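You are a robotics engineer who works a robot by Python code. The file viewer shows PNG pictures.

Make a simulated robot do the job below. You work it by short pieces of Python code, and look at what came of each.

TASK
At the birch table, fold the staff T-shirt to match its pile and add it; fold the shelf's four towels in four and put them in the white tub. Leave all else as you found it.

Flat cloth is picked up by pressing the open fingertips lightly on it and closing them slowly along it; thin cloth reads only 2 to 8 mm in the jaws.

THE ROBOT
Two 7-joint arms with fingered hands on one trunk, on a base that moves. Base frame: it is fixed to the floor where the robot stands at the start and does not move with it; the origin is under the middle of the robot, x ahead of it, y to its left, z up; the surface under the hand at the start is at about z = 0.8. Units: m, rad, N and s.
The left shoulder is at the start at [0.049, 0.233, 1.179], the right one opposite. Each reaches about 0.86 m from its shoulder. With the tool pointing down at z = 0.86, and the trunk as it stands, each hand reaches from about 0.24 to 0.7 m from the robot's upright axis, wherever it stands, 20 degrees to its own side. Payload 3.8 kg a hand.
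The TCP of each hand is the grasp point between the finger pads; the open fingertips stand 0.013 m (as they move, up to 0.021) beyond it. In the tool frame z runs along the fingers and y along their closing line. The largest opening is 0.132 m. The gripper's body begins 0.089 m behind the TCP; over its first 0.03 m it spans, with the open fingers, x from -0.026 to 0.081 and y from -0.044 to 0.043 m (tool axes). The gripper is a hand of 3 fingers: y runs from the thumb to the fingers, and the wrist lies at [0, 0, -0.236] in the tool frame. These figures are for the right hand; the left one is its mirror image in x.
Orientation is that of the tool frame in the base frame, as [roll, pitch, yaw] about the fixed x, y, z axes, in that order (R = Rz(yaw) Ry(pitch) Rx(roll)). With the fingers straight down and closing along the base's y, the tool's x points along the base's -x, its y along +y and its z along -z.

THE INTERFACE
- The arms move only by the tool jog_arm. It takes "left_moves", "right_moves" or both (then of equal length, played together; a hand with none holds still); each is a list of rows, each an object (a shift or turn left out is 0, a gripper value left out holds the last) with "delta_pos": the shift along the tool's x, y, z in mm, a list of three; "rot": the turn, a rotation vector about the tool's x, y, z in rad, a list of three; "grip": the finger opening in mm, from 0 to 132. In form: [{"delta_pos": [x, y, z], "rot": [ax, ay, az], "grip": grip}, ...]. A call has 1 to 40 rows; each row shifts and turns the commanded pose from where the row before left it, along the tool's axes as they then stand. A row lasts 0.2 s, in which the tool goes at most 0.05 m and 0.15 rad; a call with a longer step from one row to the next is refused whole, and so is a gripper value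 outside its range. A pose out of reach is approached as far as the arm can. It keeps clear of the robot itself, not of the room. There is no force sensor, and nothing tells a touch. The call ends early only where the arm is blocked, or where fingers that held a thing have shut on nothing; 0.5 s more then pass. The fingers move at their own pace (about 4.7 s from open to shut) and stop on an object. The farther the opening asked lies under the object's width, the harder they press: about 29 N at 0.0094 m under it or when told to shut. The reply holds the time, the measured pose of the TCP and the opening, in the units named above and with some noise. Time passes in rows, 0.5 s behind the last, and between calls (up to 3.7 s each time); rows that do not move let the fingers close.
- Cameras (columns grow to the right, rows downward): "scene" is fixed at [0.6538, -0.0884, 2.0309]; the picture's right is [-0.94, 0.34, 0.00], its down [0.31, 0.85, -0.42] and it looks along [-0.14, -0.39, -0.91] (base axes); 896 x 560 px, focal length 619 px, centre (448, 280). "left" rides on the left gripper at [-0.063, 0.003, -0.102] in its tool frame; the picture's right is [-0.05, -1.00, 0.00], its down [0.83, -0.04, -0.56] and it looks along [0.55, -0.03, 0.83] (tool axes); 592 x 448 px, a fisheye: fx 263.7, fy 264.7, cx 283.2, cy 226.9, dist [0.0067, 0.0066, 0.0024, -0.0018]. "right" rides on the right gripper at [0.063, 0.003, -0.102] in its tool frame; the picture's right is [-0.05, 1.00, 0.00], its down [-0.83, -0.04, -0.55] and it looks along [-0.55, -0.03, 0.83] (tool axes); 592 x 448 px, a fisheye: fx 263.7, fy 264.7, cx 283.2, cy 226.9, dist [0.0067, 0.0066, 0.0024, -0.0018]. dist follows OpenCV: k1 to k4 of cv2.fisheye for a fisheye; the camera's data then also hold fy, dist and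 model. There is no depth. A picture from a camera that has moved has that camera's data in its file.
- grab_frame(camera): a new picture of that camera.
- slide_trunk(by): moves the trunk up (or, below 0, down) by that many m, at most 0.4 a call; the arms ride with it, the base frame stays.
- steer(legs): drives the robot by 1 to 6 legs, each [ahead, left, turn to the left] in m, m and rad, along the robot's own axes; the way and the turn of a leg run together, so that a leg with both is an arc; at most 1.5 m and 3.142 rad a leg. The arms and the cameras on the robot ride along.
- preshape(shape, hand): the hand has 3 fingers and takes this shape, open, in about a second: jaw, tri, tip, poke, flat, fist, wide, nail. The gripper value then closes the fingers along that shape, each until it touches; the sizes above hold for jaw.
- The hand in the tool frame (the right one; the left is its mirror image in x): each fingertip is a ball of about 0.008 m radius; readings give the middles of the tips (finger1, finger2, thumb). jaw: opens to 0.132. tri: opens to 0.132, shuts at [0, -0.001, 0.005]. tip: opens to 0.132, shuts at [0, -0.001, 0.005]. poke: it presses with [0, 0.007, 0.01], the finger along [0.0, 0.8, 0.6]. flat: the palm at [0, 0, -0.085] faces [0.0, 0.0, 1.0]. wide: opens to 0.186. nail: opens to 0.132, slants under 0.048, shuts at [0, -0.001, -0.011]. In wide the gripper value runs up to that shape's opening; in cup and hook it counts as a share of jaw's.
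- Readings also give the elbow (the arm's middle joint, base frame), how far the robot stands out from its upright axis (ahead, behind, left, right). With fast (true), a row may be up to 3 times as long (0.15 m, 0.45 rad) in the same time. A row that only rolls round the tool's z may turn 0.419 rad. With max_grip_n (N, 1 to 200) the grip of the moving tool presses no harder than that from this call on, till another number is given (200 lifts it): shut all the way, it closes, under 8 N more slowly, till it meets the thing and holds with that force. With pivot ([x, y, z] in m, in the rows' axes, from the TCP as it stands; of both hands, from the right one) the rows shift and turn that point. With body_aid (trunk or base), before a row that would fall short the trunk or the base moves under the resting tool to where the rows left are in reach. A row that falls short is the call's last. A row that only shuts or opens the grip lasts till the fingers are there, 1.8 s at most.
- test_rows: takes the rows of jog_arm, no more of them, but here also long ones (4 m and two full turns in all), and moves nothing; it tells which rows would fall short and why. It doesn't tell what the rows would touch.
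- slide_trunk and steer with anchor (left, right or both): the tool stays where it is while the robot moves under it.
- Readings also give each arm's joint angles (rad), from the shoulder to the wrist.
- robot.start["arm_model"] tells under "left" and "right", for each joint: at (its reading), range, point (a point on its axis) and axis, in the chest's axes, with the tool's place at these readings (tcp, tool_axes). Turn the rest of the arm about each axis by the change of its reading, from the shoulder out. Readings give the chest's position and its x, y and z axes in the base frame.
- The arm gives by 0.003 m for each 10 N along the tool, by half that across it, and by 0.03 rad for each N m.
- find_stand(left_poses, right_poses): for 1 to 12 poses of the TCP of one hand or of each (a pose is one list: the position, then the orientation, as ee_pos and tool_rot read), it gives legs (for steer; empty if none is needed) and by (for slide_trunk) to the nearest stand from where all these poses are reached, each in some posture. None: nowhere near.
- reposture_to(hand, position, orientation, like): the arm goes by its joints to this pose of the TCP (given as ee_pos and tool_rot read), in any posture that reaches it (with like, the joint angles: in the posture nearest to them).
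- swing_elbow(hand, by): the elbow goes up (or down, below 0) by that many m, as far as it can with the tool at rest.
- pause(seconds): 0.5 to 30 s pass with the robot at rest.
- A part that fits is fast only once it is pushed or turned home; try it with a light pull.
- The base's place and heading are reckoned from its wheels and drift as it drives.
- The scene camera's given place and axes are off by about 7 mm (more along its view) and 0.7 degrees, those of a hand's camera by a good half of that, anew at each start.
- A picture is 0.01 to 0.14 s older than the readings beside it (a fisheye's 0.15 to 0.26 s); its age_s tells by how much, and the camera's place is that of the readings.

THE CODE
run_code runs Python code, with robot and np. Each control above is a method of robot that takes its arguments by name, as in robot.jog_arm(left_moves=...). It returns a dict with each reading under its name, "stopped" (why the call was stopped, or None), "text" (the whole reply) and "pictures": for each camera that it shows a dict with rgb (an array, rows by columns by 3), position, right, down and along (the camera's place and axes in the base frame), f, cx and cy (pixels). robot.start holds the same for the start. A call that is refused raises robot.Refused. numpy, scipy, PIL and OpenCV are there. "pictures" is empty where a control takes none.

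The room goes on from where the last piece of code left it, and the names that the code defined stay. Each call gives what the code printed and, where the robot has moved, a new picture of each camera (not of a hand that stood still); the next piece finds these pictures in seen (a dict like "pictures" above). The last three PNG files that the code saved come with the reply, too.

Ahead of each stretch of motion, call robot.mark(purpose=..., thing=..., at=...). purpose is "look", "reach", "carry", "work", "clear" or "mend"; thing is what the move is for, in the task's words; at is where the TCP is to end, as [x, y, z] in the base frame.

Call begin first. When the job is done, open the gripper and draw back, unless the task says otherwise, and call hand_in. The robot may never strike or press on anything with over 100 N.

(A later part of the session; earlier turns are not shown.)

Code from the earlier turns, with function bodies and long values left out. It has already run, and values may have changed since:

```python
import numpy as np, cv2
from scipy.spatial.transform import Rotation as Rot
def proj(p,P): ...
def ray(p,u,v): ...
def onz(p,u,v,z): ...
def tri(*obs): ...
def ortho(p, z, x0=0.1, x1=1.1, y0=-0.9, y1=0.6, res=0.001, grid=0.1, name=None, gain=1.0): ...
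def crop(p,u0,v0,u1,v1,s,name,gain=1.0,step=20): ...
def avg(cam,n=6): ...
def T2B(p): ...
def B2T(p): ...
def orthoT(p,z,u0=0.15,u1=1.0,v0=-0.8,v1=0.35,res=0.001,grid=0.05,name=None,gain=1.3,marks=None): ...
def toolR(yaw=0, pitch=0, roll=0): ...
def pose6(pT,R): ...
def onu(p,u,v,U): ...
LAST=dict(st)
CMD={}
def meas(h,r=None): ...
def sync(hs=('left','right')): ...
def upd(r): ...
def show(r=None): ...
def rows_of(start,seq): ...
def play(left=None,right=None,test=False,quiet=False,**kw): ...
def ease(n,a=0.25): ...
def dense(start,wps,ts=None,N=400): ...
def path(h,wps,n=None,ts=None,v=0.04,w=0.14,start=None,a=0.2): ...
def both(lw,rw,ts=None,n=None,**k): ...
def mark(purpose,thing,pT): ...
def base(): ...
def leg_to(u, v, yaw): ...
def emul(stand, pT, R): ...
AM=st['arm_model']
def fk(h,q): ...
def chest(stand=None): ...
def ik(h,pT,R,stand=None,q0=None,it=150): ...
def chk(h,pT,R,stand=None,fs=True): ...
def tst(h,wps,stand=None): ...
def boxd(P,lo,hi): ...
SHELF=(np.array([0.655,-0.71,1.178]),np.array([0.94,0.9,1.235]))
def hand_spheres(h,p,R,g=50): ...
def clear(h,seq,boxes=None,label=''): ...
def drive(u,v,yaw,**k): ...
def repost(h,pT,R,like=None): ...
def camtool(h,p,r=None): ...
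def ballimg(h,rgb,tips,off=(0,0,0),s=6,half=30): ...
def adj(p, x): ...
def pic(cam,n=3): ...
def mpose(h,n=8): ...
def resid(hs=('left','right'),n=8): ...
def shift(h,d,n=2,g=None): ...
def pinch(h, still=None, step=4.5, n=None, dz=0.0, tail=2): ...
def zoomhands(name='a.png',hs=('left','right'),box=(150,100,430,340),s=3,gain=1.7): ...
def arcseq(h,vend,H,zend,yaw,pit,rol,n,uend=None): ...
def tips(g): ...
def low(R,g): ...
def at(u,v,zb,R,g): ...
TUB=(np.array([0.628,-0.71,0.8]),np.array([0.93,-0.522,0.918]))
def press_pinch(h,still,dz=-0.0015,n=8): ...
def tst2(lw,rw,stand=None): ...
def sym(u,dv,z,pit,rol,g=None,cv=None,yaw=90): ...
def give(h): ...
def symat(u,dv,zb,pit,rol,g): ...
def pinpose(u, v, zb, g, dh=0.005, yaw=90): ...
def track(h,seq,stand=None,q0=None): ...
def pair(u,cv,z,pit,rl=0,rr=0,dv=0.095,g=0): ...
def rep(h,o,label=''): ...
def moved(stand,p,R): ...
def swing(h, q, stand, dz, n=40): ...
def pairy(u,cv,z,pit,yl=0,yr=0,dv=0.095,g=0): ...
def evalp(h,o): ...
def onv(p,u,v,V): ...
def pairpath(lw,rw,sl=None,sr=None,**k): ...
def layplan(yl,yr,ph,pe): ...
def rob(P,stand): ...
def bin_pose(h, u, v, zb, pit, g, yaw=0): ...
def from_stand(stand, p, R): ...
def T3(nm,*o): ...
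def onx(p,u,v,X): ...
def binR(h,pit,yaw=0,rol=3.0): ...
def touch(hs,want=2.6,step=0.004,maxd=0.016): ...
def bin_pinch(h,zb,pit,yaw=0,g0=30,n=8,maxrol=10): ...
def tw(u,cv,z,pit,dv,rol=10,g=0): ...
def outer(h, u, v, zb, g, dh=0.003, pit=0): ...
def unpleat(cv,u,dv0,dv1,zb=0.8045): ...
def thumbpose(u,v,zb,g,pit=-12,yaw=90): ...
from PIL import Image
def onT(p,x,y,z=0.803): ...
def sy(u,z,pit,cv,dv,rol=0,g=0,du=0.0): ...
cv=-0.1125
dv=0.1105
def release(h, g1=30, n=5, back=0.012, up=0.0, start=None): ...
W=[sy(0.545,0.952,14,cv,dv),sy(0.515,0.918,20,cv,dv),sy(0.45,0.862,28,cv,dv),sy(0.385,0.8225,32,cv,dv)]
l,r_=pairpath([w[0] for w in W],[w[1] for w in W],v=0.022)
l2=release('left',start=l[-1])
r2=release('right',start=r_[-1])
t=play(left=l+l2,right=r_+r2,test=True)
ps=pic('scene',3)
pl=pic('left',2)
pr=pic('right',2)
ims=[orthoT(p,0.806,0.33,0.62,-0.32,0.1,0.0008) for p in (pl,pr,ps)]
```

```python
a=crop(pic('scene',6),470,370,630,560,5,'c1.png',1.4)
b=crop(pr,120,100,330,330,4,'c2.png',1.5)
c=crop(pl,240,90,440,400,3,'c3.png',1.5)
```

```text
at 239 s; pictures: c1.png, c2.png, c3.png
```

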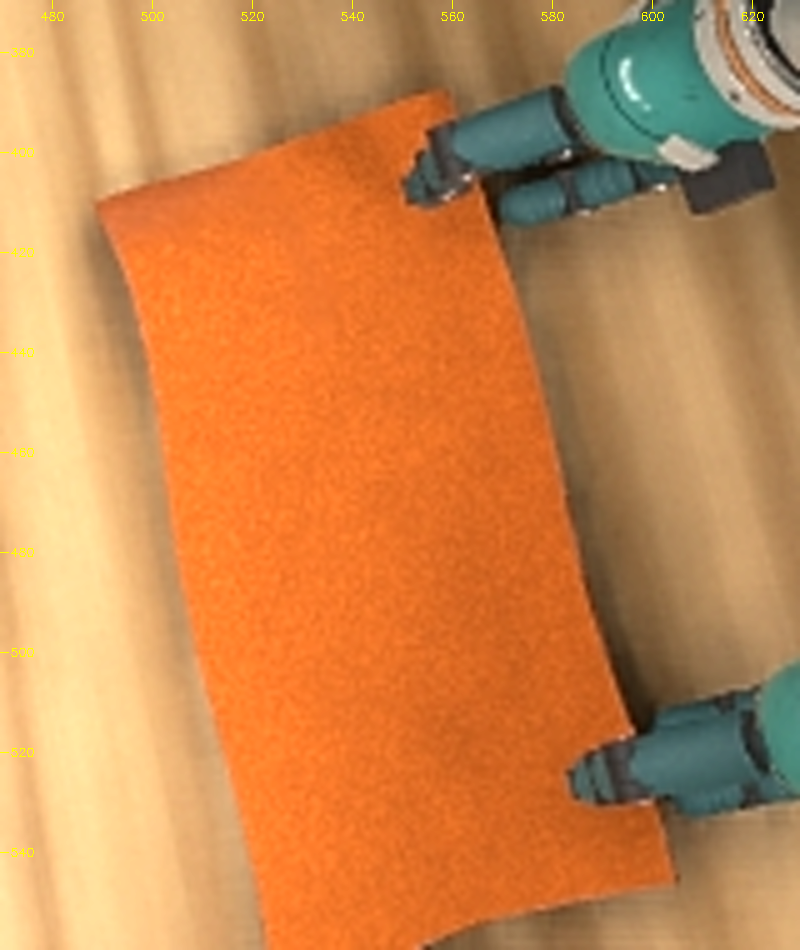

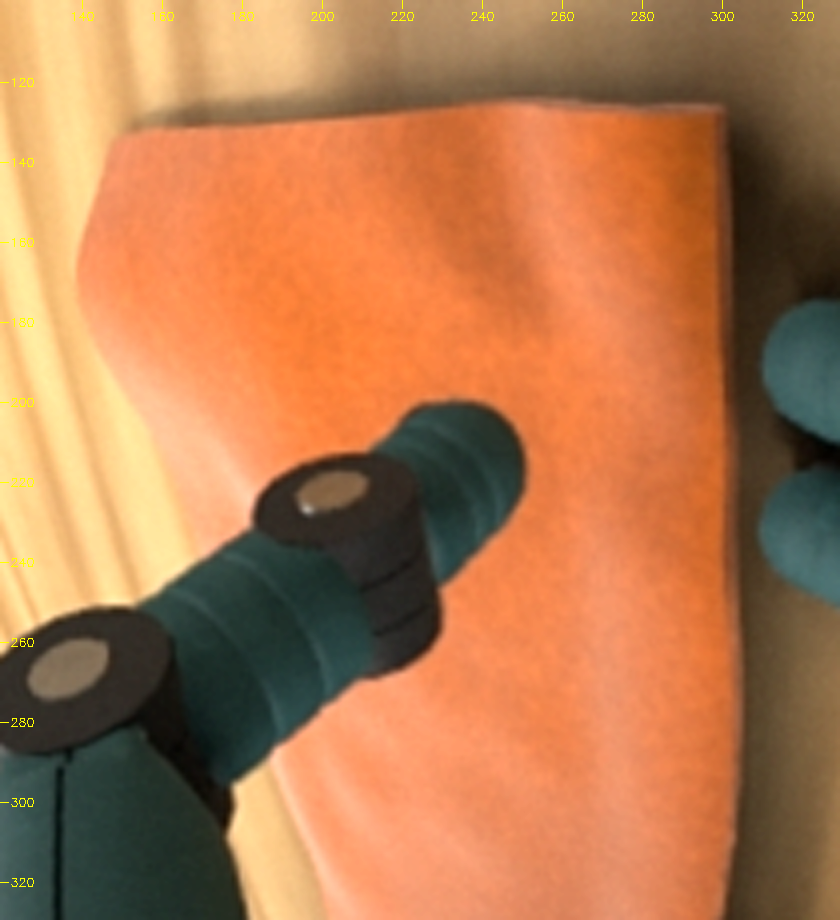

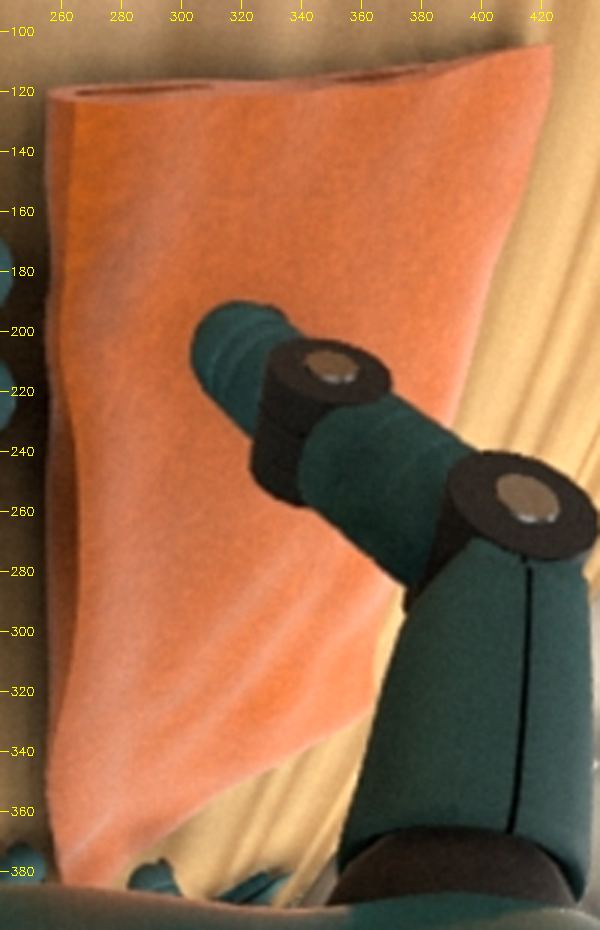

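```python
TW={'shelf':(np.array([0.651,-0.71,1.172]),np.array([0.94,0.9,1.235])),
    'tubL':(np.array([0.628,-0.535,0.8]),np.array([0.93,-0.522,0.918])),
    'tubR':(np.array([0.628,-0.71,0.8]),np.array([0.93,-0.697,0.918])),
    'tubF':(np.array([0.628,-0.71,0.8]),np.array([0.642,-0.522,0.918])),
    'tubB':(np.array([0.916,-0.71,0.8]),np.array([0.93,-0.522,0.918]))}
def tubway(yaw,vt=-0.615,zf=0.845,uf=0.745,rol=-8,zt=0.945):
    return [([0.56,-0.58,1.07],toolR(yaw,55),0),([0.69,vt,1.075],toolR(yaw,68),0),([0.80,vt,1.02],toolR(yaw,65),0),([uf+0.135,vt,zt+0.012],toolR(yaw,58),0),
            ([uf+0.10,vt,zt-0.03],toolR(yaw,48),0),([uf+0.045,vt,zf+0.03],toolR(yaw,36,rol/2),0),([uf,vt,zf],toolR(yaw,28,rol),0)]
for stand in [(0.09,-0.24,0),(0.09,-0.20,-8),(0.09,-0.12,-10),(0.09,-0.25,-10),(0.05,-0.27,0)]:
  for yaw in (90,-90):
    st=(np.array([0.459+stand[0],stand[1],0.99]),toolR(180 if yaw==90 else 0),0)
    st=(np.array([0.459+stand[0],stand[1],0.99]),toolR(yaw),0)
    sq=path('right',tubway(yaw,rol=-8 if yaw==90 else 8),start=st)
    q0=LAST['right_joint angles']
    pre=path('right',[(st[0],st[1],0)],start=(np.array([0.38+stand[0],stand[1]-0.1,0.83]),toolR(90,32),0))
    o=track('right',pre+sq,stand,q0)[len(pre):]
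    rep('right',o,f'{stand} yaw{yaw}')
clear('right',path('right',tubway(90),start=st),TW); clear('right',path('right',tubway(-90,rol=8),start=st),TW)
```

```text
   (0.09, -0.24, 0) yaw90 right maxerr 0.0003 elb vmin -0.791 zmin 1.23 end elb [ 0.42 -0.62  1.26] wr vmin -0.615 margins [0.51 0.55 0.03 0.02 0.02 0.61 1.23]
   (0.09, -0.24, 0) yaw-90 right maxerr 0.2981 elb vmin -0.65 zmin 1.13 end elb [ 0.45 -0.58  1.13] wr vmin -0.802 margins [0.94 0.51 1.81 0.02 0.02 0.09 0.02]
   (0.09, -0.2, -8) yaw90 right maxerr 0.0654 elb vmin -0.752 zmin 1.19 end elb [ 0.39 -0.6   1.22] wr vmin -0.625 margins [0.89 0.72 0.02 0.16 0.02 0.58 0.66]
   (0.09, -0.2, -8) yaw-90 right maxerr 0.265 elb vmin -0.627 zmin 1.13 end elb [ 0.41 -0.56  1.13] wr vmin -0.789 margins [0.94 0.39 1.75 0.02 0.02 0.14 0.02]
   (0.09, -0.12, -10) yaw90 right maxerr 0.0694 elb vmin -0.675 zmin 1.11 end elb [ 0.36 -0.55  1.2 ] wr vmin -0.622 margins [0.9  0.66 0.02 0.17 0.02 0.57 0.66]
   (0.09, -0.12, -10) yaw-90 right maxerr 0.2223 elb vmin -0.589 zmin 1.07 end elb [ 0.36 -0.53  1.07] wr vmin -0.788 margins [0.96 0.35 1.6  0.02 0.02 0.14 0.02]
   (0.09, -0.25, -10) yaw90 right maxerr 0.0003 elb vmin -0.797 zmin 1.17 end elb [ 0.39 -0.64  1.21] wr vmin -0.615 margins [0.88 0.88 0.39 0.12 0.18 0.58 1.51]
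   (0.09, -0.25, -10) yaw-90 right maxerr 0.2754 elb vmin -0.633 zmin 1.13 end elb [ 0.41 -0.58  1.13] wr vmin -0.755 margins [0.91 0.36 1.93 0.02 0.02 0.16 0.02]
   (0.05, -0.27, 0) yaw90 right maxerr 0.0003 elb vmin -0.807 zmin 1.19 end elb [ 0.39 -0.64  1.22] wr vmin -0.615 margins [0.88 0.77 0.34 0.1  0.14 0.61 1.43]
   (0.05, -0.27, 0) yaw-90 right maxerr 0.2807 elb vmin -0.633 zmin 1.13 end elb [ 0.41 -0.58  1.13] wr vmin -0.744 margins [0.94 0.51 1.98 0.02 0.02 0.09 0.02]
 right 60 rows; clearance {'shelf': (0.024, 43, 3), 'tubL': (0.026, 59, 3), 'tubR': (0.018, 59, 4), 'tubF': (0.012, 59, 3), 'tubB': (0.083, 50, 7)} zmin 0.851 vmin -0.702
 right 31 rows; clearance {'shelf': (0.026, 17, 2), 'tubL': (0.016, 30, 4), 'tubR': (0.028, 30, 3), 'tubF': (0.012, 30, 3), 'tubB': (0.084, 24, 6)} zmin 0.853 vmin -0.686
at 239 s; pictures: none, as the robot has not moved
```

```python
def rz(a): return Rot.from_euler('z',a,degrees=True).as_matrix()
def tubway(vt=-0.615,zf=0.845,uf=0.738,rol=-8,zt=0.945,p0=None):
    return [([0.64,-0.31,1.055],toolR(90,42),0),([0.755,-0.45,1.075],toolR(90,66),0),([0.80,vt+0.03,1.075],toolR(90,70),0),([0.825,vt,1.03],toolR(90,68),0),([uf+0.128,vt,zt+0.012],toolR(90,60),0),
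            ([uf+0.10,vt,zt-0.03],toolR(90,50),0),([uf+0.045,vt,zf+0.03],toolR(90,37,rol/2),0),([uf,vt,zf],toolR(90,28,rol),0)]
q0=LAST['right_joint angles']; b0=base()
# second fold at the present stand
for yw in (180,0):
    s1=path('right',[([0.40,-0.19,0.87],toolR(90+(yw-90)*0.3,20),44),([0.459,-0.112,0.85],toolR(yw),44),([0.459,-0.112,0.815],toolR(yw),44),([0.465,-0.115,0.96],toolR(yw),0),([0.52,-0.15,1.0],toolR(90,15),0)])
    o=track('right',s1); rep('right',o,f'fold2 yaw{yw}'); q1=o[-1][0]
    for stand in [(0.09,-0.20,0),(0.095,-0.22,0),(0.095,-0.24,0),(0.09,-0.22,-5)]:
        st=moved(s1[-1],stand) if False else None
        th=stand[2]-b0[2]; pp=rz(th)@(s1[-1][0]-np.r_[b0[:2],0])+np.r_[stand[:2],0]; st=(pp,rz(th)@s1[-1][1],0)
        sq=path('right',tubway(),start=st); o=track('right',sq,stand,q1); rep('right',o,f'{stand}')
clear('right',sq,TW)
```

```text
fold2 yaw180 right maxerr 0.0003 elb vmin -0.47 zmin 1.17 end elb [ 0.33 -0.4   1.33] wr vmin -0.222 margins [0.7  0.9  0.7  0.12 0.36 0.58 0.83]
   (0.09, -0.2, 0) right maxerr 0.0003 elb vmin -0.693 zmin 1.21 end elb [ 0.41 -0.61  1.25] wr vmin -0.615 margins [0.56 1.11 0.04 0.42 0.02 0.91 1.13]
   (0.095, -0.22, 0) right maxerr 0.0003 elb vmin -0.71 zmin 1.21 end elb [ 0.42 -0.61  1.26] wr vmin -0.615 margins [0.54 1.13 0.02 0.42 0.02 0.91 1.08]
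   (0.095, -0.24, 0) right maxerr 0.0003 elb vmin -0.725 zmin 1.21 end elb [ 0.42 -0.62  1.26] wr vmin -0.615 margins [0.54 1.14 0.02 0.46 0.02 0.91 1.06]
   (0.09, -0.22, -5) right maxerr 0.0001 elb vmin -0.694 zmin 1.22 end elb [ 0.4  -0.62  1.24] wr vmin -0.615 margins [0.56 1.14 0.08 0.54 0.02 0.91 1.11]
   fold2 yaw0 right maxerr 0.0003 elb vmin -0.472 zmin 1.12 end elb [ 0.36 -0.43  1.22] wr vmin -0.222 margins [1.07 0.91 0.7  0.12 0.36 0.4  0.06]
   (0.09, -0.2, 0) right maxerr 0.0003 elb vmin -0.71 zmin 1.18 end elb [ 0.39 -0.64  1.23] wr vmin -0.615 margins [1.07 1.1  0.39 0.41 0.2  0.5  1.49]
   (0.095, -0.22, 0) right maxerr 0.0003 elb vmin -0.727 zmin 1.18 end elb [ 0.39 -0.66  1.22] wr vmin -0.615 margins [1.05 1.11 0.49 0.42 0.17 0.5  1.44]
   (0.095, -0.24, 0) right maxerr 0.0003 elb vmin -0.741 zmin 1.18 end elb [ 0.4  -0.68  1.22] wr vmin -0.615 margins [1.04 1.14 0.55 0.45 0.15 0.5  1.42]
   (0.09, -0.22, -5) right maxerr 0.0003 elb vmin -0.718 zmin 1.18 end elb [ 0.38 -0.65  1.21] wr vmin -0.615 margins [1.04 1.15 0.47 0.54 0.21 0.5  1.5 ]
 right 30 rows; clearance {'shelf': (-0.003, 14, 2), 'tubL': (0.026, 29, 3), 'tubR': (0.018, 29, 4), 'tubF': (0.006, 29, 3), 'tubB': (0.091, 22, 7)} zmin 0.851 vmin -0.702
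at 239 s; pictures: none, as the robot has not moved
```

```python
def armclear(o,box=TW['shelf']):
    best=9
    for q,e,pts in o:
        s=np.linspace(0,1,12)[:,None]; C=pts[3]*(1-s)+pts[5]*s
        best=min(best,(boxd(C,*box)-0.045).min())
    return round(float(best),3)
def tubway(vt=-0.615,zf=0.845,uf=0.742,rol=-8,zt=0.945,pe=82,ue=0.845):
    return [([0.66,-0.27,1.05],toolR(90,55),0),([0.79,-0.42,1.072],toolR(90,pe-3),0),([ue,vt+0.04,1.075],toolR(90,pe),0),([ue+0.008,vt,1.035],toolR(90,pe-4),0),([uf+0.122,vt,zt+0.012],toolR(90,66),0),
            ([uf+0.10,vt,zt-0.03],toolR(90,54),0),([uf+0.045,vt,zf+0.03],toolR(90,38,rol/2),0),([uf,vt,zf],toolR(90,28,rol),0)]
def carried(s,stand,b0=None):
    b0=base() if b0 is None else b0
    th=stand[2]-b0[2]; return (rz(th)@(s[0]-np.r_[b0[:2],0])+np.r_[stand[:2],0],rz(th)@s[1],s[2])
s1=path('right',[([0.40,-0.19,0.87],toolR(117,20),44),([0.459,-0.112,0.85],toolR(180),44),([0.459,-0.112,0.815],toolR(180),44),([0.465,-0.115,0.96],toolR(180),0),([0.52,-0.15,1.0],toolR(90,15),0)])
q1=track('right',s1)[-1][0]
for stand in [(0.09,-0.12,0),(0.09,-0.14,0),(0.09,-0.16,0),(0.09,-0.18,0),(0.07,-0.2,0),(0.09,-0.16,-5),(0.09,-0.19,-5),(0.095,-0.2,-10)]:
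    sq=path('right',tubway(),start=carried(s1[-1],stand)); o=track('right',sq,stand,q1); rep('right',o,f'{stand} arm {armclear(o)}')
clear('right',sq,TW)
```

```text
(0.09, -0.12, 0) arm 0.031 right maxerr 0.0185 elb vmin -0.607 zmin 0.96 end elb [ 0.33 -0.59  1.04] wr vmin -0.615 margins [0.58 1.08 0.43 0.33 0.02 0.84 0.98]
   (0.09, -0.14, 0) arm 0.029 right maxerr 0.0491 elb vmin -0.621 zmin 0.95 end elb [ 0.33 -0.62  1.06] wr vmin -0.615 margins [0.57 1.15 0.42 0.34 0.02 0.89 0.96]
   (0.09, -0.16, 0) arm 0.029 right maxerr 0.0461 elb vmin -0.639 zmin 0.97 end elb [ 0.34 -0.62  1.03] wr vmin -0.615 margins [0.57 1.09 0.41 0.37 0.02 0.77 0.9 ]
   (0.09, -0.18, 0) arm 0.029 right maxerr 0.0672 elb vmin -0.661 zmin 0.96 end elb [ 0.34 -0.62  1.01] wr vmin -0.615 margins [0.56 1.03 0.4  0.4  0.02 0.68 0.87]
   (0.07, -0.2, 0) arm 0.03 right maxerr 0.0524 elb vmin -0.666 zmin 0.97 end elb [ 0.34 -0.63  1.01] wr vmin -0.615 margins [0.58 1.03 0.41 0.51 0.02 0.69 0.85]
   (0.09, -0.16, -5) arm 0.031 right maxerr 0.058 elb vmin -0.649 zmin 0.98 end elb [ 0.33 -0.62  1.05] wr vmin -0.615 margins [0.58 1.06 0.47 0.45 0.02 0.84 0.91]
   (0.09, -0.19, -5) arm 0.029 right maxerr 0.057 elb vmin -0.663 zmin 0.97 end elb [ 0.34 -0.62  1.01] wr vmin -0.615 margins [0.58 0.98 0.47 0.5  0.02 0.71 0.89]
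   (0.095, -0.2, -10) arm 0.03 right maxerr 0.0551 elb vmin -0.67 zmin 0.98 end elb [ 0.34 -0.62  1.02] wr vmin -0.615 margins [0.56 0.91 0.49 0.58 0.02 0.73 0.87]
 right 37 rows; clearance {'shelf': (0.022, 15, 2), 'tubL': (0.026, 36, 3), 'tubR': (0.018, 36, 4), 'tubF': (0.01, 36, 3), 'tubB': (0.09, 28, 7)} zmin 0.851 vmin -0.702
at 239 s; pictures: none, as the robot has not moved
```

```python
print(np.round(AM['right']['range'],2).tolist())
stand=(0.09,-0.16,0)
sq=path('right',tubway(),start=carried(s1[-1],stand)); o=track('right',sq,stand,q1)
for s,x in list(zip(sq,o))[::2]: print(s[0].round(3),np.degrees(np.arccos(-s[1][2,2])).round(0),x[0].round(2),round(x[1],3),x[2][3].round(2))
```

```text
[[-1.15, 2.97], [-0.4, 2.57], [-2.57, 2.57], [0.03, 2.51], [-2.86, 2.86], [-2.01, 2.01], [-3.0, 3.0]]
[ 0.61  -0.19   1.002] 16.0 [ 2.27  0.74 -1.85  1.7  -1.37  1.1   1.34] 0.0 [ 0.42 -0.44  1.33]
[ 0.611 -0.195  1.01 ] 21.0 [ 2.31  0.77 -1.88  1.78 -1.47  1.06  1.45] 0.0 [ 0.42 -0.45  1.34]
[ 0.619 -0.209  1.022] 30.0 [ 2.37  0.81 -1.94  1.91 -1.66  1.01  1.61] 0.0 [ 0.4  -0.46  1.35]
[ 0.635 -0.234  1.036] 42.0 [ 2.4   0.87 -2.01  2.04 -1.96  1.01  1.83] 0.0 [ 0.39 -0.48  1.36]
[ 0.656 -0.264  1.048] 53.0 [ 2.38  0.94 -2.07  2.13 -2.29  1.07  2.  ] 0.0 [ 0.39 -0.5   1.36]
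[ 0.69  -0.304  1.058] 62.0 [ 2.32  1.02 -2.12  2.13 -2.56  1.07  2.07] 0.0 [ 0.39 -0.53  1.34]
[ 0.743 -0.358  1.067] 70.0 [ 2.22  1.11 -2.16  2.01 -2.83  0.99  2.1 ] 0.0 [ 0.38 -0.56  1.31]
[ 0.788 -0.417  1.072] 79.0 [ 1.19  1.22 -0.85  1.84 -2.84  0.9   1.28] 0.046 [ 0.34 -0.64  1.07]
[ 0.817 -0.482  1.074] 80.0 [ 0.85  0.69 -0.06  1.67 -2.84  0.85  0.42] 0.007 [ 0.34 -0.57  0.97]
[ 0.838 -0.55   1.075] 81.0 [ 0.86  0.78 -0.04  1.49 -2.71  0.68  0.33] 0.0 [ 0.34 -0.59  0.99]
[ 0.851 -0.609  1.051] 79.0 [ 0.88  0.89 -0.1   1.3  -2.46  0.54  0.19] 0.0 [ 0.33 -0.62  1.01]
[ 0.862 -0.615  0.982] 70.0 [ 0.93  0.88 -0.2   1.13 -2.35  0.56  0.1 ] 0.0 [ 0.34 -0.61  1.02]
[ 0.854 -0.615  0.93 ] 59.0 [ 0.98  0.88 -0.27  1.04 -2.28  0.69  0.05] 0.0 [ 0.35 -0.6   1.03]
[ 0.823 -0.615  0.899] 48.0 [ 0.98  0.91 -0.32  1.08 -2.28  0.89  0.09] 0.0 [ 0.35 -0.61  1.03]
[ 0.786 -0.615  0.874] 38.0 [ 0.96  0.94 -0.36  1.15 -2.28  1.07  0.14] 0.0 [ 0.34 -0.62  1.03]
[ 0.757 -0.615  0.855] 32.0 [ 0.94  0.96 -0.39  1.21 -2.3   1.18  0.19] 0.0 [ 0.34 -0.62  1.03]
[ 0.742 -0.615  0.845] 29.0 [ 0.93  0.97 -0.41  1.24 -2.31  1.24  0.21] 0.0 [ 0.34 -0.62  1.03]
at 239 s; pictures: none, as the robot has not moved
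```

```python
for dz in (-0.12,-0.2,-0.28):
    q2=swing('right',q1,None,dz)
    q,e,pts=ik('right',s1[-1][0],s1[-1][1],None,q2); print('dz',dz,q2.round(2),pts[3].round(2))
    for stand in [(0.09,-0.13,0),(0.09,-0.16,0),(0.09,-0.19,0),(0.09,-0.22,0),(0.06,-0.24,0)]:
        sq=path('right',tubway(),start=carried(s1[-1],stand)); o=track('right',sq,stand,q2); rep('right',o,f'{stand} arm {armclear(o)}')
```

```text
dz -0.12 [ 1.81  0.72 -1.21  1.67 -1.73  1.59  1.34] [ 0.36 -0.43  1.2 ]
   (0.09, -0.13, 0) arm 0.031 right maxerr 0.0324 elb vmin -0.627 zmin 0.96 end elb [ 0.33 -0.6   1.04] wr vmin -0.615 margins [1.16 1.08 1.25 0.33 0.02 0.43 1.43]
   (0.09, -0.16, 0) arm 0.029 right maxerr 0.0462 elb vmin -0.639 zmin 0.97 end elb [ 0.34 -0.62  1.03] wr vmin -0.615 margins [1.15 1.09 1.21 0.36 0.02 0.43 1.39]
   (0.09, -0.19, 0) arm 0.03 right maxerr 0.0577 elb vmin -0.671 zmin 0.96 end elb [ 0.34 -0.63  1.  ] wr vmin -0.615 margins [0.97 1.01 0.71 0.41 0.02 0.43 1.08]
   (0.09, -0.22, 0) arm 0.031 right maxerr 0.0653 elb vmin -0.689 zmin 0.96 end elb [ 0.34 -0.64  0.99] wr vmin -0.615 margins [0.54 1.01 0.02 0.47 0.02 0.43 0.46]
   (0.06, -0.24, 0) arm 0.028 right maxerr 0.0599 elb vmin -0.703 zmin 0.98 end elb [ 0.34 -0.64  1.  ] wr vmin -0.615 margins [0.59 1.02 0.02 0.62 0.02 0.43 0.46]
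dz -0.2 [ 1.57  0.57 -0.85  1.66 -1.98  1.87  1.25] [ 0.37 -0.41  1.12]
   (0.09, -0.13, 0) arm 0.031 right maxerr 0.0333 elb vmin -0.61 zmin 0.96 end elb [ 0.33 -0.6   1.04] wr vmin -0.615 margins [1.4  0.98 1.68 0.34 0.02 0.14 1.68]
   (0.09, -0.16, 0) arm 0.029 right maxerr 0.0461 elb vmin -0.639 zmin 0.97 end elb [ 0.34 -0.62  1.03] wr vmin -0.615 margins [1.4  0.98 1.42 0.37 0.02 0.14 1.54]
   (0.09, -0.19, 0) arm 0.03 right maxerr 0.0558 elb vmin -0.672 zmin 0.96 end elb [ 0.34 -0.63  1.  ] wr vmin -0.615 margins [0.97 0.98 0.71 0.42 0.02 0.14 1.08]
   (0.09, -0.22, 0) arm 0.031 right maxerr 0.0653 elb vmin -0.689 zmin 0.96 end elb [ 0.34 -0.64  0.99] wr vmin -0.615 margins [0.54 0.98 0.02 0.48 0.02 0.14 0.46]
   (0.06, -0.24, 0) arm 0.028 right maxerr 0.0599 elb vmin -0.703 zmin 0.98 end elb [ 0.34 -0.64  1.  ] wr vmin -0.615 margins [0.59 0.98 0.02 0.62 0.02 0.14 0.46]
dz -0.28 [ 1.5   0.51 -0.75  1.66 -2.08  1.96  1.21] [ 0.36 -0.4   1.1 ]
   (0.09, -0.13, 0) arm 0.031 right maxerr 0.0332 elb vmin -0.61 zmin 0.96 end elb [ 0.33 -0.6   1.04] wr vmin -0.615 margins [1.47 0.92 1.73 0.35 0.02 0.05 1.74]
   (0.09, -0.16, 0) arm 0.029 right maxerr 0.0462 elb vmin -0.639 zmin 0.97 end elb [ 0.34 -0.62  1.03] wr vmin -0.615 margins [1.46 0.91 1.42 0.37 0.02 0.05 1.54]
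   (0.09, -0.19, 0) arm 0.03 right maxerr 0.0554 elb vmin -0.672 zmin 0.96 end elb [ 0.34 -0.63  1.  ] wr vmin -0.615 margins [0.97 0.91 0.71 0.42 0.02 0.05 1.08]
   (0.09, -0.22, 0) arm 0.031 right maxerr 0.0653 elb vmin -0.689 zmin 0.96 end elb [ 0.34 -0.64  0.99] wr vmin -0.615 margins [0.54 0.91 0.02 0.48 0.02 0.05 0.46]
   (0.06, -0.24, 0) arm 0.026 right maxerr 0.0577 elb vmin -0.685 zmin 0.98 end elb [ 0.34 -0.64  1.  ] wr vmin -0.615 margins [0.59 0.91 0.02 0.63 0.02 0.05 0.46]
at 239 s; pictures: none, as the robot has not moved
```

```python
def tub_in(vt=-0.615,zf=0.845,uf=0.742,rol=-8,zt=0.945):
    return [([uf+0.108,vt,zt+0.085],toolR(90,73),0),([uf+0.122,vt,zt+0.012],toolR(90,64),0),
            ([uf+0.10,vt,zt-0.03],toolR(90,53),0),([uf+0.045,vt,zf+0.03],toolR(90,38,rol/2),0),([uf,vt,zf],toolR(90,28,rol),0)]
for stand in [(0.09,-0.14,0),(0.09,-0.16,0),(0.09,-0.19,0)]:
  for pe,ue in ((72,0.775),(76,0.81)):
    d=np.r_[np.array(stand[:2])-base()[:2],0]
    ent=np.array([ue,-0.615,1.075])
    s2=path('right',[([0.575,-0.36,1.05],toolR(90,32),0),(ent-d-[0.06,-0.035,0],toolR(90,pe-16),0),(ent-d,toolR(90,pe),0)],start=s1[-1])
    o2=track('right',s2,None,q1); rep('right',o2,f'{stand} {pe} pre')
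    s3=path('right',tub_in(),start=(ent,toolR(90,pe),0)); o3=track('right',s3,stand,o2[-1][0]); rep('right',o3,f'   in  arm {armclear(o3)}')
    s4=path('right',[([0.735,-0.612,0.90],toolR(90,36,-8),30),([0.73,-0.59,0.975],toolR(90,42,-8),30),([0.66,-0.48,1.02],toolR(90,35,-5),30),([0.58,-0.40,1.12],toolR(120,25),30),([0.56,-0.40,1.28],toolR(180,25),30)],start=s3[-1])
    o4=track('right',s4,stand,o3[-1][0]); rep('right',o4,f'   out arm {armclear(o4)}')
    clear('right',s3,TW); clear('right',s4,TW)
```

```text
(0.09, -0.14, 0) 72 pre right maxerr 0.0003 elb vmin -0.648 zmin 1.23 end elb [ 0.18 -0.65  1.23] wr vmin -0.594 margins [0.66 0.86 0.5  0.58 0.02 0.9  1.39]
      in  arm 0.025 right maxerr 0.0588 elb vmin -0.664 zmin 1.18 end elb [ 0.39 -0.58  1.23] wr vmin -0.615 margins [1.06 0.99 0.02 0.94 0.02 1.59 0.83]
      out arm 0.035 right maxerr 0.0002 elb vmin -0.605 zmin 1.24 end elb [ 0.24 -0.58  1.41] wr vmin -0.586 margins [0.02 1.15 0.02 0.45 1.02 0.54 1.94]
 right 12 rows; clearance {'shelf': (0.01, 0, 2), 'tubL': (0.026, 11, 3), 'tubR': (0.018, 11, 4), 'tubF': (0.01, 11, 3), 'tubB': (0.089, 6, 7)} zmin 0.851 vmin -0.702
 right 27 rows; clearance {'shelf': (0.026, 7, 2), 'tubL': (0.029, 0, 3), 'tubR': (0.023, 0, 4), 'tubF': (0.01, 0, 3), 'tubB': (0.149, 0, 7)} zmin 0.858 vmin -0.689
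   (0.09, -0.14, 0) 76 pre right maxerr 0.0002 elb vmin -0.643 zmin 1.19 end elb [ 0.2  -0.64  1.19] wr vmin -0.594 margins [0.66 0.95 0.51 0.59 0.02 0.91 1.42]
      in  arm 0.026 right maxerr 0.0593 elb vmin -0.659 zmin 1.17 end elb [ 0.39 -0.58  1.23] wr vmin -0.615 margins [1.06 1.1  0.02 0.94 0.02 1.6  0.84]
      out arm 0.035 right maxerr 0.0002 elb vmin -0.605 zmin 1.24 end elb [ 0.24 -0.58  1.41] wr vmin -0.586 margins [0.02 1.15 0.02 0.45 1.02 0.54 1.94]
 right 12 rows; clearance {'shelf': (0.019, 0, 1), 'tubL': (0.026, 11, 3), 'tubR': (0.018, 11, 4), 'tubF': (0.01, 11, 3), 'tubB': (0.09, 6, 7)} zmin 0.851 vmin -0.702
 right 27 rows; clearance {'shelf': (0.026, 7, 2), 'tubL': (0.029, 0, 3), 'tubR': (0.023, 0, 4), 'tubF': (0.01, 0, 3), 'tubB': (0.149, 0, 7)} zmin 0.858 vmin -0.689
   (0.09, -0.16, 0) 72 pre right maxerr 0.0002 elb vmin -0.646 zmin 1.23 end elb [ 0.18 -0.65  1.23] wr vmin -0.574 margins [0.66 0.89 0.51 0.57 0.02 0.91 1.36]
      in  arm 0.025 right maxerr 0.0446 elb vmin -0.682 zmin 1.18 end elb [ 0.4  -0.59  1.24] wr vmin -0.616 margins [1.03 1.   0.02 0.92 0.02 1.62 0.82]
      out arm 0.035 right maxerr 0.0002 elb vmin -0.619 zmin 1.25 end elb [ 0.24 -0.59  1.42] wr vmin -0.586 margins [0.02 1.2  0.02 0.44 0.95 0.56 1.86]
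 right 12 rows; clearance {'shelf': (0.01, 0, 2), 'tubL': (0.026, 11, 3), 'tubR': (0.018, 11, 4), 'tubF': (0.01, 11, 3), 'tubB': (0.089, 6, 7)} zmin 0.851 vmin -0.702
 right 27 rows; clearance {'shelf': (0.026, 7, 2), 'tubL': (0.029, 0, 3), 'tubR': (0.023, 0, 4), 'tubF': (0.01, 0, 3), 'tubB': (0.149, 0, 7)} zmin 0.858 vmin -0.689
   (0.09, -0.16, 0) 76 pre right maxerr 0.0002 elb vmin -0.642 zmin 1.19 end elb [ 0.21 -0.64  1.19] wr vmin -0.574 margins [0.66 0.97 0.52 0.59 0.02 0.91 1.37]
      in  arm 0.026 right maxerr 0.0462 elb vmin -0.678 zmin 1.17 end elb [ 0.4  -0.59  1.24] wr vmin -0.616 margins [1.03 1.11 0.02 1.   0.02 1.62 0.83]
      out arm 0.035 right maxerr 0.0002 elb vmin -0.619 zmin 1.25 end elb [ 0.24 -0.59  1.42] wr vmin -0.586 margins [0.02 1.2  0.02 0.44 0.95 0.56 1.86]
 right 12 rows; clearance {'shelf': (0.019, 0, 1), 'tubL': (0.026, 11, 3), 'tubR': (0.018, 11, 4), 'tubF': (0.01, 11, 3), 'tubB': (0.09, 6, 7)} zmin 0.851 vmin -0.702
 right 27 rows; clearance {'shelf': (0.026, 7, 2), 'tubL': (0.029, 0, 3), 'tubR': (0.023, 0, 4), 'tubF': (0.01, 0, 3), 'tubB': (0.149, 0, 7)} zmin 0.858 vmin -0.689
   (0.09, -0.19, 0) 72 pre right maxerr 0.0002 elb vmin -0.643 zmin 1.23 end elb [ 0.19 -0.64  1.23] wr vmin -0.544 margins [0.66 0.93 0.52 0.56 0.02 0.91 1.34]
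      in  arm 0.025 right maxerr 0.0003 elb vmin -0.709 zmin 1.17 end elb [ 0.4  -0.61  1.24] wr vmin -0.615 margins [1.01 1.02 0.1  0.86 0.02 1.59 1.42]
      out arm 0.035 right maxerr 0.0002 elb vmin -0.636 zmin 1.25 end elb [ 0.25 -0.6   1.43] wr vmin -0.586 margins [0.03 1.28 0.02 0.44 0.87 0.59 1.75]
 right 12 rows; clearance {'shelf': (0.01, 0, 2), 'tubL': (0.026, 11, 3), 'tubR': (0.018, 11, 4), 'tubF': (0.01, 11, 3), 'tubB': (0.089, 6, 7)} zmin 0.851 vmin -0.702
 right 27 rows; clearance {'shelf': (0.026, 7, 2), 'tubL': (0.029, 0, 3), 'tubR': (0.023, 0, 4), 'tubF': (0.01, 0, 3), 'tubB': (0.149, 0, 7)} zmin 0.858 vmin -0.689
   (0.09, -0.19, 0) 76 pre right maxerr 0.0003 elb vmin -0.639 zmin 1.18 end elb [ 0.21 -0.64  1.18] wr vmin -0.544 margins [0.66 1.01 0.53 0.58 0.02 0.91 1.33]
      in  arm 0.026 right maxerr 0.0002 elb vmin -0.705 zmin 1.16 end elb [ 0.39 -0.63  1.22] wr vmin -0.615 margins [1.13 1.14 0.39 0.99 0.03 1.48 1.59]
      out arm 0.035 right maxerr 0.0002 elb vmin -0.667 zmin 1.23 end elb [ 0.28 -0.62  1.4 ] wr vmin -0.586 margins [0.23 1.17 0.34 0.43 0.86 0.47 1.84]
 right 12 rows; clearance {'shelf': (0.019, 0, 1), 'tubL': (0.026, 11, 3), 'tubR': (0.018, 11, 4), 'tubF': (0.01, 11, 3), 'tubB': (0.09, 6, 7)} zmin 0.851 vmin -0.702
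 right 27 rows; clearance {'shelf': (0.026, 7, 2), 'tubL': (0.029, 0, 3), 'tubR': (0.023, 0, 4), 'tubF': (0.01, 0, 3), 'tubB': (0.149, 0, 7)} zmin 0.858 vmin -0.689
at 239 s; pictures: none, as the robot has not moved
```

```python
import time
RG=np.array(AM['right']['range'])
def hclear(h,seq,boxes):
    best=9
    for p,R,g in seq:
        C,r=hand_spheres(h,p,R,g or 10)
        for lo,hi in boxes: best=min(best,(boxd(C,lo,hi)-r).min())
    return best
def score(h,seq,stand,q0,verbose=False,boxes=None):
    o=track(h,seq,stand,q0); Q=np.array([x[0] for x in o]); rg=np.array(AM[h]['range'])
    mg=np.minimum(Q-rg[:,0],rg[:,1]-Q).min(); err=max(x[1] for x in o); ev=min(x[2][3][1] for x in o)
    ac=armclear(o); hc=hclear(h,seq,boxes or [TW['shelf']]); dq=np.abs(np.diff(np.vstack([q0,Q]),axis=0)).max()
    s=min((mg-0.02)/0.25,(ev+0.675)/0.05,ac/0.03,hc/0.022,(0.9-dq)/0.5)-err*100
    if verbose: print('mg',round(mg,2),'err',round(err,4),'elb',round(ev,3),'arm',ac,'hand',round(hc,3),'dq',round(dq,2),'score',round(s,2))
    return s,o
def mkway(x,vt=-0.615,zf=0.845,zt=0.945,rol=-8):
    sv,sy_,dz,ua,va,pa,ya,ub,vb,pb,uc,pc,pd,uf=x
    return (0.092,sv,sy_),[([ua,va,1.05],rz(ya)@toolR(90,pa),0),([ub,vb,1.072],rz(ya/2)@toolR(90,pb),0),([uc,vt,1.062],toolR(90,pc),0),([uf+0.122,vt,zt+0.012],toolR(90,pd),0),
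            ([uf+0.10,vt,zt-0.03],toolR(90,pd-10),0),([uf+0.045,vt,zf+0.03],toolR(90,36,rol/2),0),([uf,vt,zf],toolR(90,26,rol),0)]
lo=np.array([-0.24,-15,-0.2,0.58,-0.5,15,0,0.66,-0.615,40,0.72,55,52,0.735]); hi=np.array([-0.11,5,0,0.72,-0.25,55,30,0.82,-0.5,78,0.86,82,72,0.745])
QS={d:swing('right',q1,None,d) if d<0 else q1 for d in (0,-0.05,-0.1,-0.15,-0.2)}
def f(x,verbose=False):
    stand,w=mkway(x); d=min(QS,key=lambda k:abs(k-x[2]))
    sq=path('right',w,start=carried(s1[-1],stand),v=0.05,w=0.15)
    return score('right',sq,stand,QS[d],verbose)[0]
rng=np.random.default_rng(0); t0=time.time(); best=[]
while time.time()-t0<20:
    x=lo+(hi-lo)*rng.random(len(lo)); best.append((f(x),x))
best.sort(key=lambda a:-a[0]); print(len(best),[round(b[0],2) for b in best[:5]])
sb,xb=best[0]
while time.time()-t0<50:
    x=np.clip(xb+(hi-lo)*rng.normal(size=len(lo))*0.08*(rng.random(len(lo))<0.5),lo,hi); s=f(x)
    if s>sb: sb,xb=s,x
print(xb.round(3).tolist()); f(xb,True)
```

```text
356 [np.float64(0.19), np.float64(0.15), np.float64(0.0), np.float64(-0.03), np.float64(-0.07)]
[-0.11, -9.639, -0.18, 0.62, -0.384, 40.377, 22.83, 0.679, -0.545, 46.774, 0.755, 77.06, 62.736, 0.739]
mg 0.14 err 0.0001 elb -0.649 arm 0.044 hand 0.012 dq 0.32 score 0.48
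at 239 s; pictures: none, as the robot has not moved
```

```python
lo=np.array([-0.24,-22,-0.2,0.58,-0.55,15,0,0.62,-0.615,35,0.72,55,52,0.735]); hi=np.array([-0.06,5,0,0.74,-0.25,55,35,0.82,-0.45,78,0.86,85,74,0.745])
def refine(xb,T):
    sb=f(xb); t0=time.time()
    while time.time()-t0<T:
        x=np.clip(xb+(hi-lo)*rng.normal(size=len(lo))*rng.choice([0.03,0.08,0.2])*(rng.random(len(lo))<0.35),lo,hi); s=f(x)
        if s>=sb: sb,xb=s,x
    return sb,xb
res=[refine(xb,40)]
for b in best[1:3]: res.append(refine(b[1],20))
for s,x in res: print(x.round(3).tolist()); f(x,True)
```

```text
[-0.06, -2.882, -0.154, 0.658, -0.512, 52.064, 18.576, 0.645, -0.468, 35.0, 0.72, 67.185, 65.322, 0.737]
mg 0.32 err 0.0002 elb -0.616 arm 0.038 hand 0.027 dq 0.31 score 1.16
[-0.065, -5.884, -0.132, 0.649, -0.354, 53.362, 13.572, 0.729, -0.535, 70.937, 0.74, 69.054, 65.964, 0.736]
mg 0.32 err 0.0002 elb -0.617 arm 0.045 hand 0.024 dq 0.38 score 1.01
[-0.098, -10.683, -0.134, 0.703, -0.495, 51.372, 0.398, 0.764, -0.567, 76.493, 0.824, 73.536, 74.0, 0.738]
mg 0.32 err 0.0003 elb -0.635 arm 0.026 hand 0.019 dq 0.49 score 0.77
at 239 s; pictures: none, as the robot has not moved
```

```python
def tubway(vt=-0.615,zf=0.845,zt=0.945,rol=-8,uf=0.738,ze=1.068):
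    return [([0.65,-0.37,1.05],rz(14)@toolR(90,44),0),([0.695,-0.54,ze+0.006],rz(7)@toolR(90,60),0),([0.74,vt,ze],toolR(90,69),0),([uf+0.12,vt,zt+0.012],toolR(90,66),0),
            ([uf+0.10,vt,zt-0.03],toolR(90,55),0),([uf+0.045,vt,zf+0.03],toolR(90,36,rol/2),0),([uf,vt,zf],toolR(90,26,rol),0)]
q0=LAST['right_joint angles']
for stand in [(0.092,-0.07,-5),(0.092,-0.09,-6),(0.092,-0.10,-10),(0.092,-0.08,-10),(0.092,-0.10,-3)]:
  for yw in (0,180):
    hov=([0.39,-0.19,0.875],toolR(90+(yw-90)*0.4,10),44)
    a=path('right',[hov]); qa=track('right',a)[-1][0]
    b=path('right',[([0.459,-0.112,0.85],toolR(yw),44),([0.459,-0.112,0.815],toolR(yw),44),([0.465,-0.115,0.96],toolR(yw),0),([0.55,-0.18,1.01],rz(10)@toolR(90,18),0)],start=carried(a[-1],stand))
    ob=track('right',b,stand,qa); rep('right',ob,f'{stand} {yw}')
    c=path('right',tubway(),start=b[-1]); s,o=score('right',c,stand,ob[-1][0],True); rep('right',o,'    in')
```

```text
(0.092, -0.07, -5) 0 right maxerr 0.0217 elb vmin -0.469 zmin 0.99 end elb [ 0.41 -0.47  1.15] wr vmin -0.193 margins [1.21 0.83 1.02 0.36 0.77 0.02 0.02]
mg 0.26 err 0.0003 elb -0.627 arm 0.039 hand 0.019 dq 0.26 score 0.86
       in right maxerr 0.0003 elb vmin -0.627 zmin 1.08 end elb [ 0.34 -0.54  1.1 ] wr vmin -0.615 margins [1.42 1.02 1.65 0.46 0.91 0.26 1.85]
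   (0.092, -0.07, -5) 180 right maxerr 0.0003 elb vmin -0.451 zmin 1.21 end elb [ 0.37 -0.45  1.34] wr vmin -0.193 margins [0.69 0.98 0.72 0.36 1.12 0.81 1.78]
mg 0.02 err 0.0697 elb -0.608 arm 0.039 hand 0.019 dq 0.3 score -6.97
       in right maxerr 0.0697 elb vmin -0.608 zmin 1.15 end elb [ 0.37 -0.52  1.19] wr vmin -0.622 margins [0.69 0.88 0.02 0.45 0.02 0.96 0.79]
   (0.092, -0.09, -6) 0 right maxerr 0.0222 elb vmin -0.479 zmin 0.98 end elb [ 0.41 -0.47  1.15] wr vmin -0.193 margins [1.21 0.77 1.02 0.36 0.74 0.02 0.02]
mg 0.26 err 0.0002 elb -0.645 arm 0.039 hand 0.019 dq 0.24 score 0.57
       in right maxerr 0.0002 elb vmin -0.645 zmin 1.08 end elb [ 0.34 -0.56  1.1 ] wr vmin -0.615 margins [1.38 1.06 1.59 0.48 0.84 0.26 1.83]
   (0.092, -0.09, -6) 180 right maxerr 0.0003 elb vmin -0.454 zmin 1.21 end elb [ 0.37 -0.45  1.34] wr vmin -0.193 margins [0.69 0.91 0.72 0.36 1.12 0.79 1.75]
mg 0.02 err 0.0725 elb -0.628 arm 0.039 hand 0.019 dq 0.27 score -7.25
       in right maxerr 0.0725 elb vmin -0.628 zmin 1.17 end elb [ 0.37 -0.54  1.2 ] wr vmin -0.621 margins [0.69 0.92 0.02 0.47 0.02 0.95 0.79]
   (0.092, -0.1, -10) 0 right maxerr 0.0119 elb vmin -0.509 zmin 1.01 end elb [ 0.4  -0.47  1.15] wr vmin -0.224 margins [1.2  0.7  1.02 0.37 0.8  0.02 0.02]
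mg 0.28 err 0.0003 elb -0.649 arm 0.039 hand 0.019 dq 0.29 score 0.49
       in right maxerr 0.0003 elb vmin -0.649 zmin 1.09 end elb [ 0.34 -0.55  1.1 ] wr vmin -0.615 margins [1.34 1.07 1.56 0.39 0.8  0.28 1.86]
   (0.092, -0.1, -10) 180 right maxerr 0.0003 elb vmin -0.481 zmin 1.2 end elb [ 0.36 -0.45  1.33] wr vmin -0.226 margins [0.7  0.81 0.72 0.37 1.12 0.76 1.79]
mg 0.02 err 0.0756 elb -0.634 arm 0.039 hand 0.019 dq 0.27 score -7.56
       in right maxerr 0.0756 elb vmin -0.634 zmin 1.14 end elb [ 0.36 -0.54  1.19] wr vmin -0.621 margins [0.7  1.04 0.02 0.39 0.02 0.95 0.75]
   (0.092, -0.08, -10) 0 right maxerr 0.0096 elb vmin -0.489 zmin 1.02 end elb [ 0.39 -0.47  1.15] wr vmin -0.205 margins [1.2  0.76 1.02 0.37 0.84 0.02 0.02]
mg 0.02 err 0.0148 elb -0.63 arm 0.039 hand 0.019 dq 0.35 score -1.48
       in right maxerr 0.0148 elb vmin -0.63 zmin 1.09 end elb [ 0.4  -0.45  1.11] wr vmin -0.615 margins [1.36 1.01 1.57 0.02 0.87 0.28 1.89]
   (0.092, -0.08, -10) 180 right maxerr 0.0003 elb vmin -0.462 zmin 1.2 end elb [ 0.36 -0.45  1.33] wr vmin -0.206 margins [0.7  0.86 0.72 0.36 1.12 0.77 1.82]
mg 0.02 err 0.0738 elb -0.614 arm 0.039 hand 0.019 dq 0.36 score -7.38
       in right maxerr 0.0738 elb vmin -0.614 zmin 1.11 end elb [ 0.36 -0.52  1.18] wr vmin -0.622 margins [0.7  1.03 0.02 0.07 0.02 0.96 0.73]
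   (0.092, -0.1, -3) 0 right maxerr 0.0321 elb vmin -0.474 zmin 0.97 end elb [ 0.43 -0.47  1.15] wr vmin -0.193 margins [1.21 0.75 1.02 0.36 0.68 0.02 0.02]
mg 0.25 err 0.0002 elb -0.656 arm 0.039 hand 0.019 dq 0.2 score 0.35
       in right maxerr 0.0002 elb vmin -0.656 zmin 1.08 end elb [ 0.34 -0.58  1.1 ] wr vmin -0.615 margins [1.4  0.95 1.57 0.44 0.77 0.25 1.78]
   (0.092, -0.1, -3) 180 right maxerr 0.0003 elb vmin -0.458 zmin 1.21 end elb [ 0.39 -0.46  1.34] wr vmin -0.193 margins [0.68 0.94 0.72 0.36 1.12 0.79 1.7 ]
mg 0.02 err 0.0721 elb -0.639 arm 0.039 hand 0.019 dq 0.27 score -7.21
       in right maxerr 0.0721 elb vmin -0.639 zmin 1.17 end elb [ 0.38 -0.55  1.21] wr vmin -0.62 margins [0.69 0.83 0.02 0.42 0.02 0.94 0.83]
at 239 s; pictures: none, as the robot has not moved
```

```python
TS=(0.092,-0.08,-5)
mark('clear','orange towel',[0.37,-0.19,0.88])
l=path('left',[([0.368,0.005,0.86],toolR(90,27),30),([0.35,0.10,0.94],toolR(90,8,-10),30)],n=6)
r_=path('right',[([0.37,-0.22,0.855],toolR(100,25),34),([0.365,-0.16,0.885],toolR(140,6),44)],n=6)
l,r_=both([([0.368,0.005,0.86],toolR(90,27),30),([0.35,0.10,0.94],toolR(90,8,-10),30)],[([0.37,-0.22,0.855],toolR(100,25),34),([0.365,-0.14,0.885],toolR(150,4),44)])
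t=play(left=l,right=r_,test=True)
if 'every row' in t['text']:
    r=play(left=l,right=r_,quiet=True)
    mark('reach','orange towel',[0.459,-0.112,0.85])
    drive(*TS)
    a=path('right',[([0.459,-0.112,0.852],toolR(180),44)])
    r=play(right=a)
    ps=pic('scene',3); pl=pic('left',2); pr=pic('right',2)
    ims=[orthoT(p,0.806,0.33,0.62,-0.32,0.1,0.0008,marks=[CMD['right'][0]]) for p in (pl,pr,ps)]
    Image.fromarray(np.hstack(ims)).save('o.png')
```

```text
test 10 rows, step 1 : left hand would fall short: row 6 (row 6: joint 3, 4 at its end (1 is at the shoulder); short by 0.019 m and 0.052 rad; another posture of the arm reaches the last pose; with body_aid the robot looks for a place from which the rows are in reach)
left fingertips at the last pose, as now bent (base frame): [[0.341, 0.055, 0.93], [0.337, 0.031, 0.933], [0.385, 0.037, 0.94]]
right fingertips at the last pose, as now bent (base frame): [[0.332, -0.224, 0.88], [0.313, -0.208, 0.879], [0.352, -0.18, 0.882]]
at 239 s; pictures: scene
```

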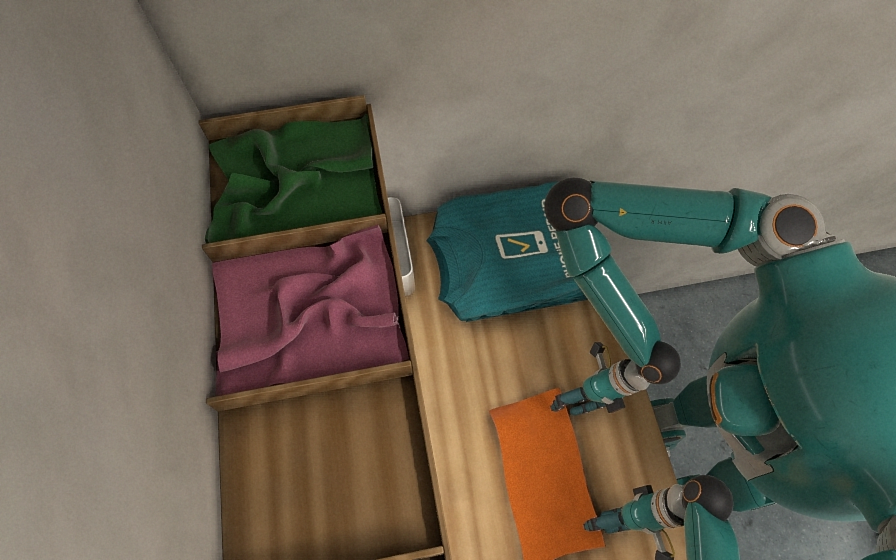

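```python
l,r_=both([([0.375,0.0,0.855],toolR(90,22),30),([0.385,0.07,0.93],toolR(90,3,-5),30)],[([0.372,-0.22,0.855],toolR(100,20),34),([0.365,-0.14,0.885],toolR(150,2),44)])
t=play(left=l,right=r_,test=True)
if 'every row' in t['text']:
    mark('clear','orange towel',[0.365,-0.14,0.885])
    r=play(left=l,right=r_,quiet=True)
    mark('reach','orange towel',[0.459,-0.112,0.85])
    drive(*TS)
    a=path('right',[([0.459,-0.112,0.852],toolR(180),44)])
    r=play(right=a)
    ps=pic('scene',3); pl=pic('left',2); pr=pic('right',2)
    ims=[orthoT(p,0.806,0.33,0.62,-0.32,0.1,0.0008,marks=[CMD['right'][0]]) for p in (pl,pr,ps)]
    Image.fromarray(np.hstack(ims)).save('o.png')
```

```text
test 10 rows, step 1 : every row is in reach
left fingertips at the last pose, as now bent (base frame): [[0.37, 0.02, 0.923], [0.366, -0.003, 0.924], [0.414, 0.001, 0.928]]
right fingertips at the last pose, as now bent (base frame): [[0.331, -0.224, 0.88], [0.313, -0.208, 0.88], [0.352, -0.18, 0.882]]
t 242.5 stopped None base [ 0.093 -0.082] -4.6
left p [0.4896 0.0768 0.9305] dp(mm) [0. 0. 0.] dR [0. 0. 0.] g 28.6 elb [0.386 0.372 1.243] q [1.803, 1.356, -1.555, 2.257, -1.504, 1.201, 1.272]
right p [ 0.4538 -0.1304  0.8847] dp(mm) [0. 0. 0.] dR [0. 0. 0.] g 41.7 elb [ 0.429 -0.4    1.251] q [2.012, 0.691, -1.745, 2.037, -1.524, 1.117, 0.674]
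t 244.0 stopped None base [ 0.093 -0.082] -4.6
left p [0.4892 0.0763 0.9313] dp(mm) [-0.4 -0.5  0.8] dR [-0.  -0.1  0. ] g 28.6 elb [0.386 0.372 1.243] q [1.805, 1.356, -1.555, 2.257, -1.504, 1.201, 1.272]
right p [ 0.4586 -0.1128  0.853 ] dp(mm) [-0.4 -0.8  1. ] dR [-0.2 -0.1 -0.2] g 41.7 elb [ 0.44 -0.38  1.22] q [1.936, 0.604, -1.744, 1.929, -1.543, 1.117, 0.044]
at 244 s; pictures: scene, right, left, o.png
```

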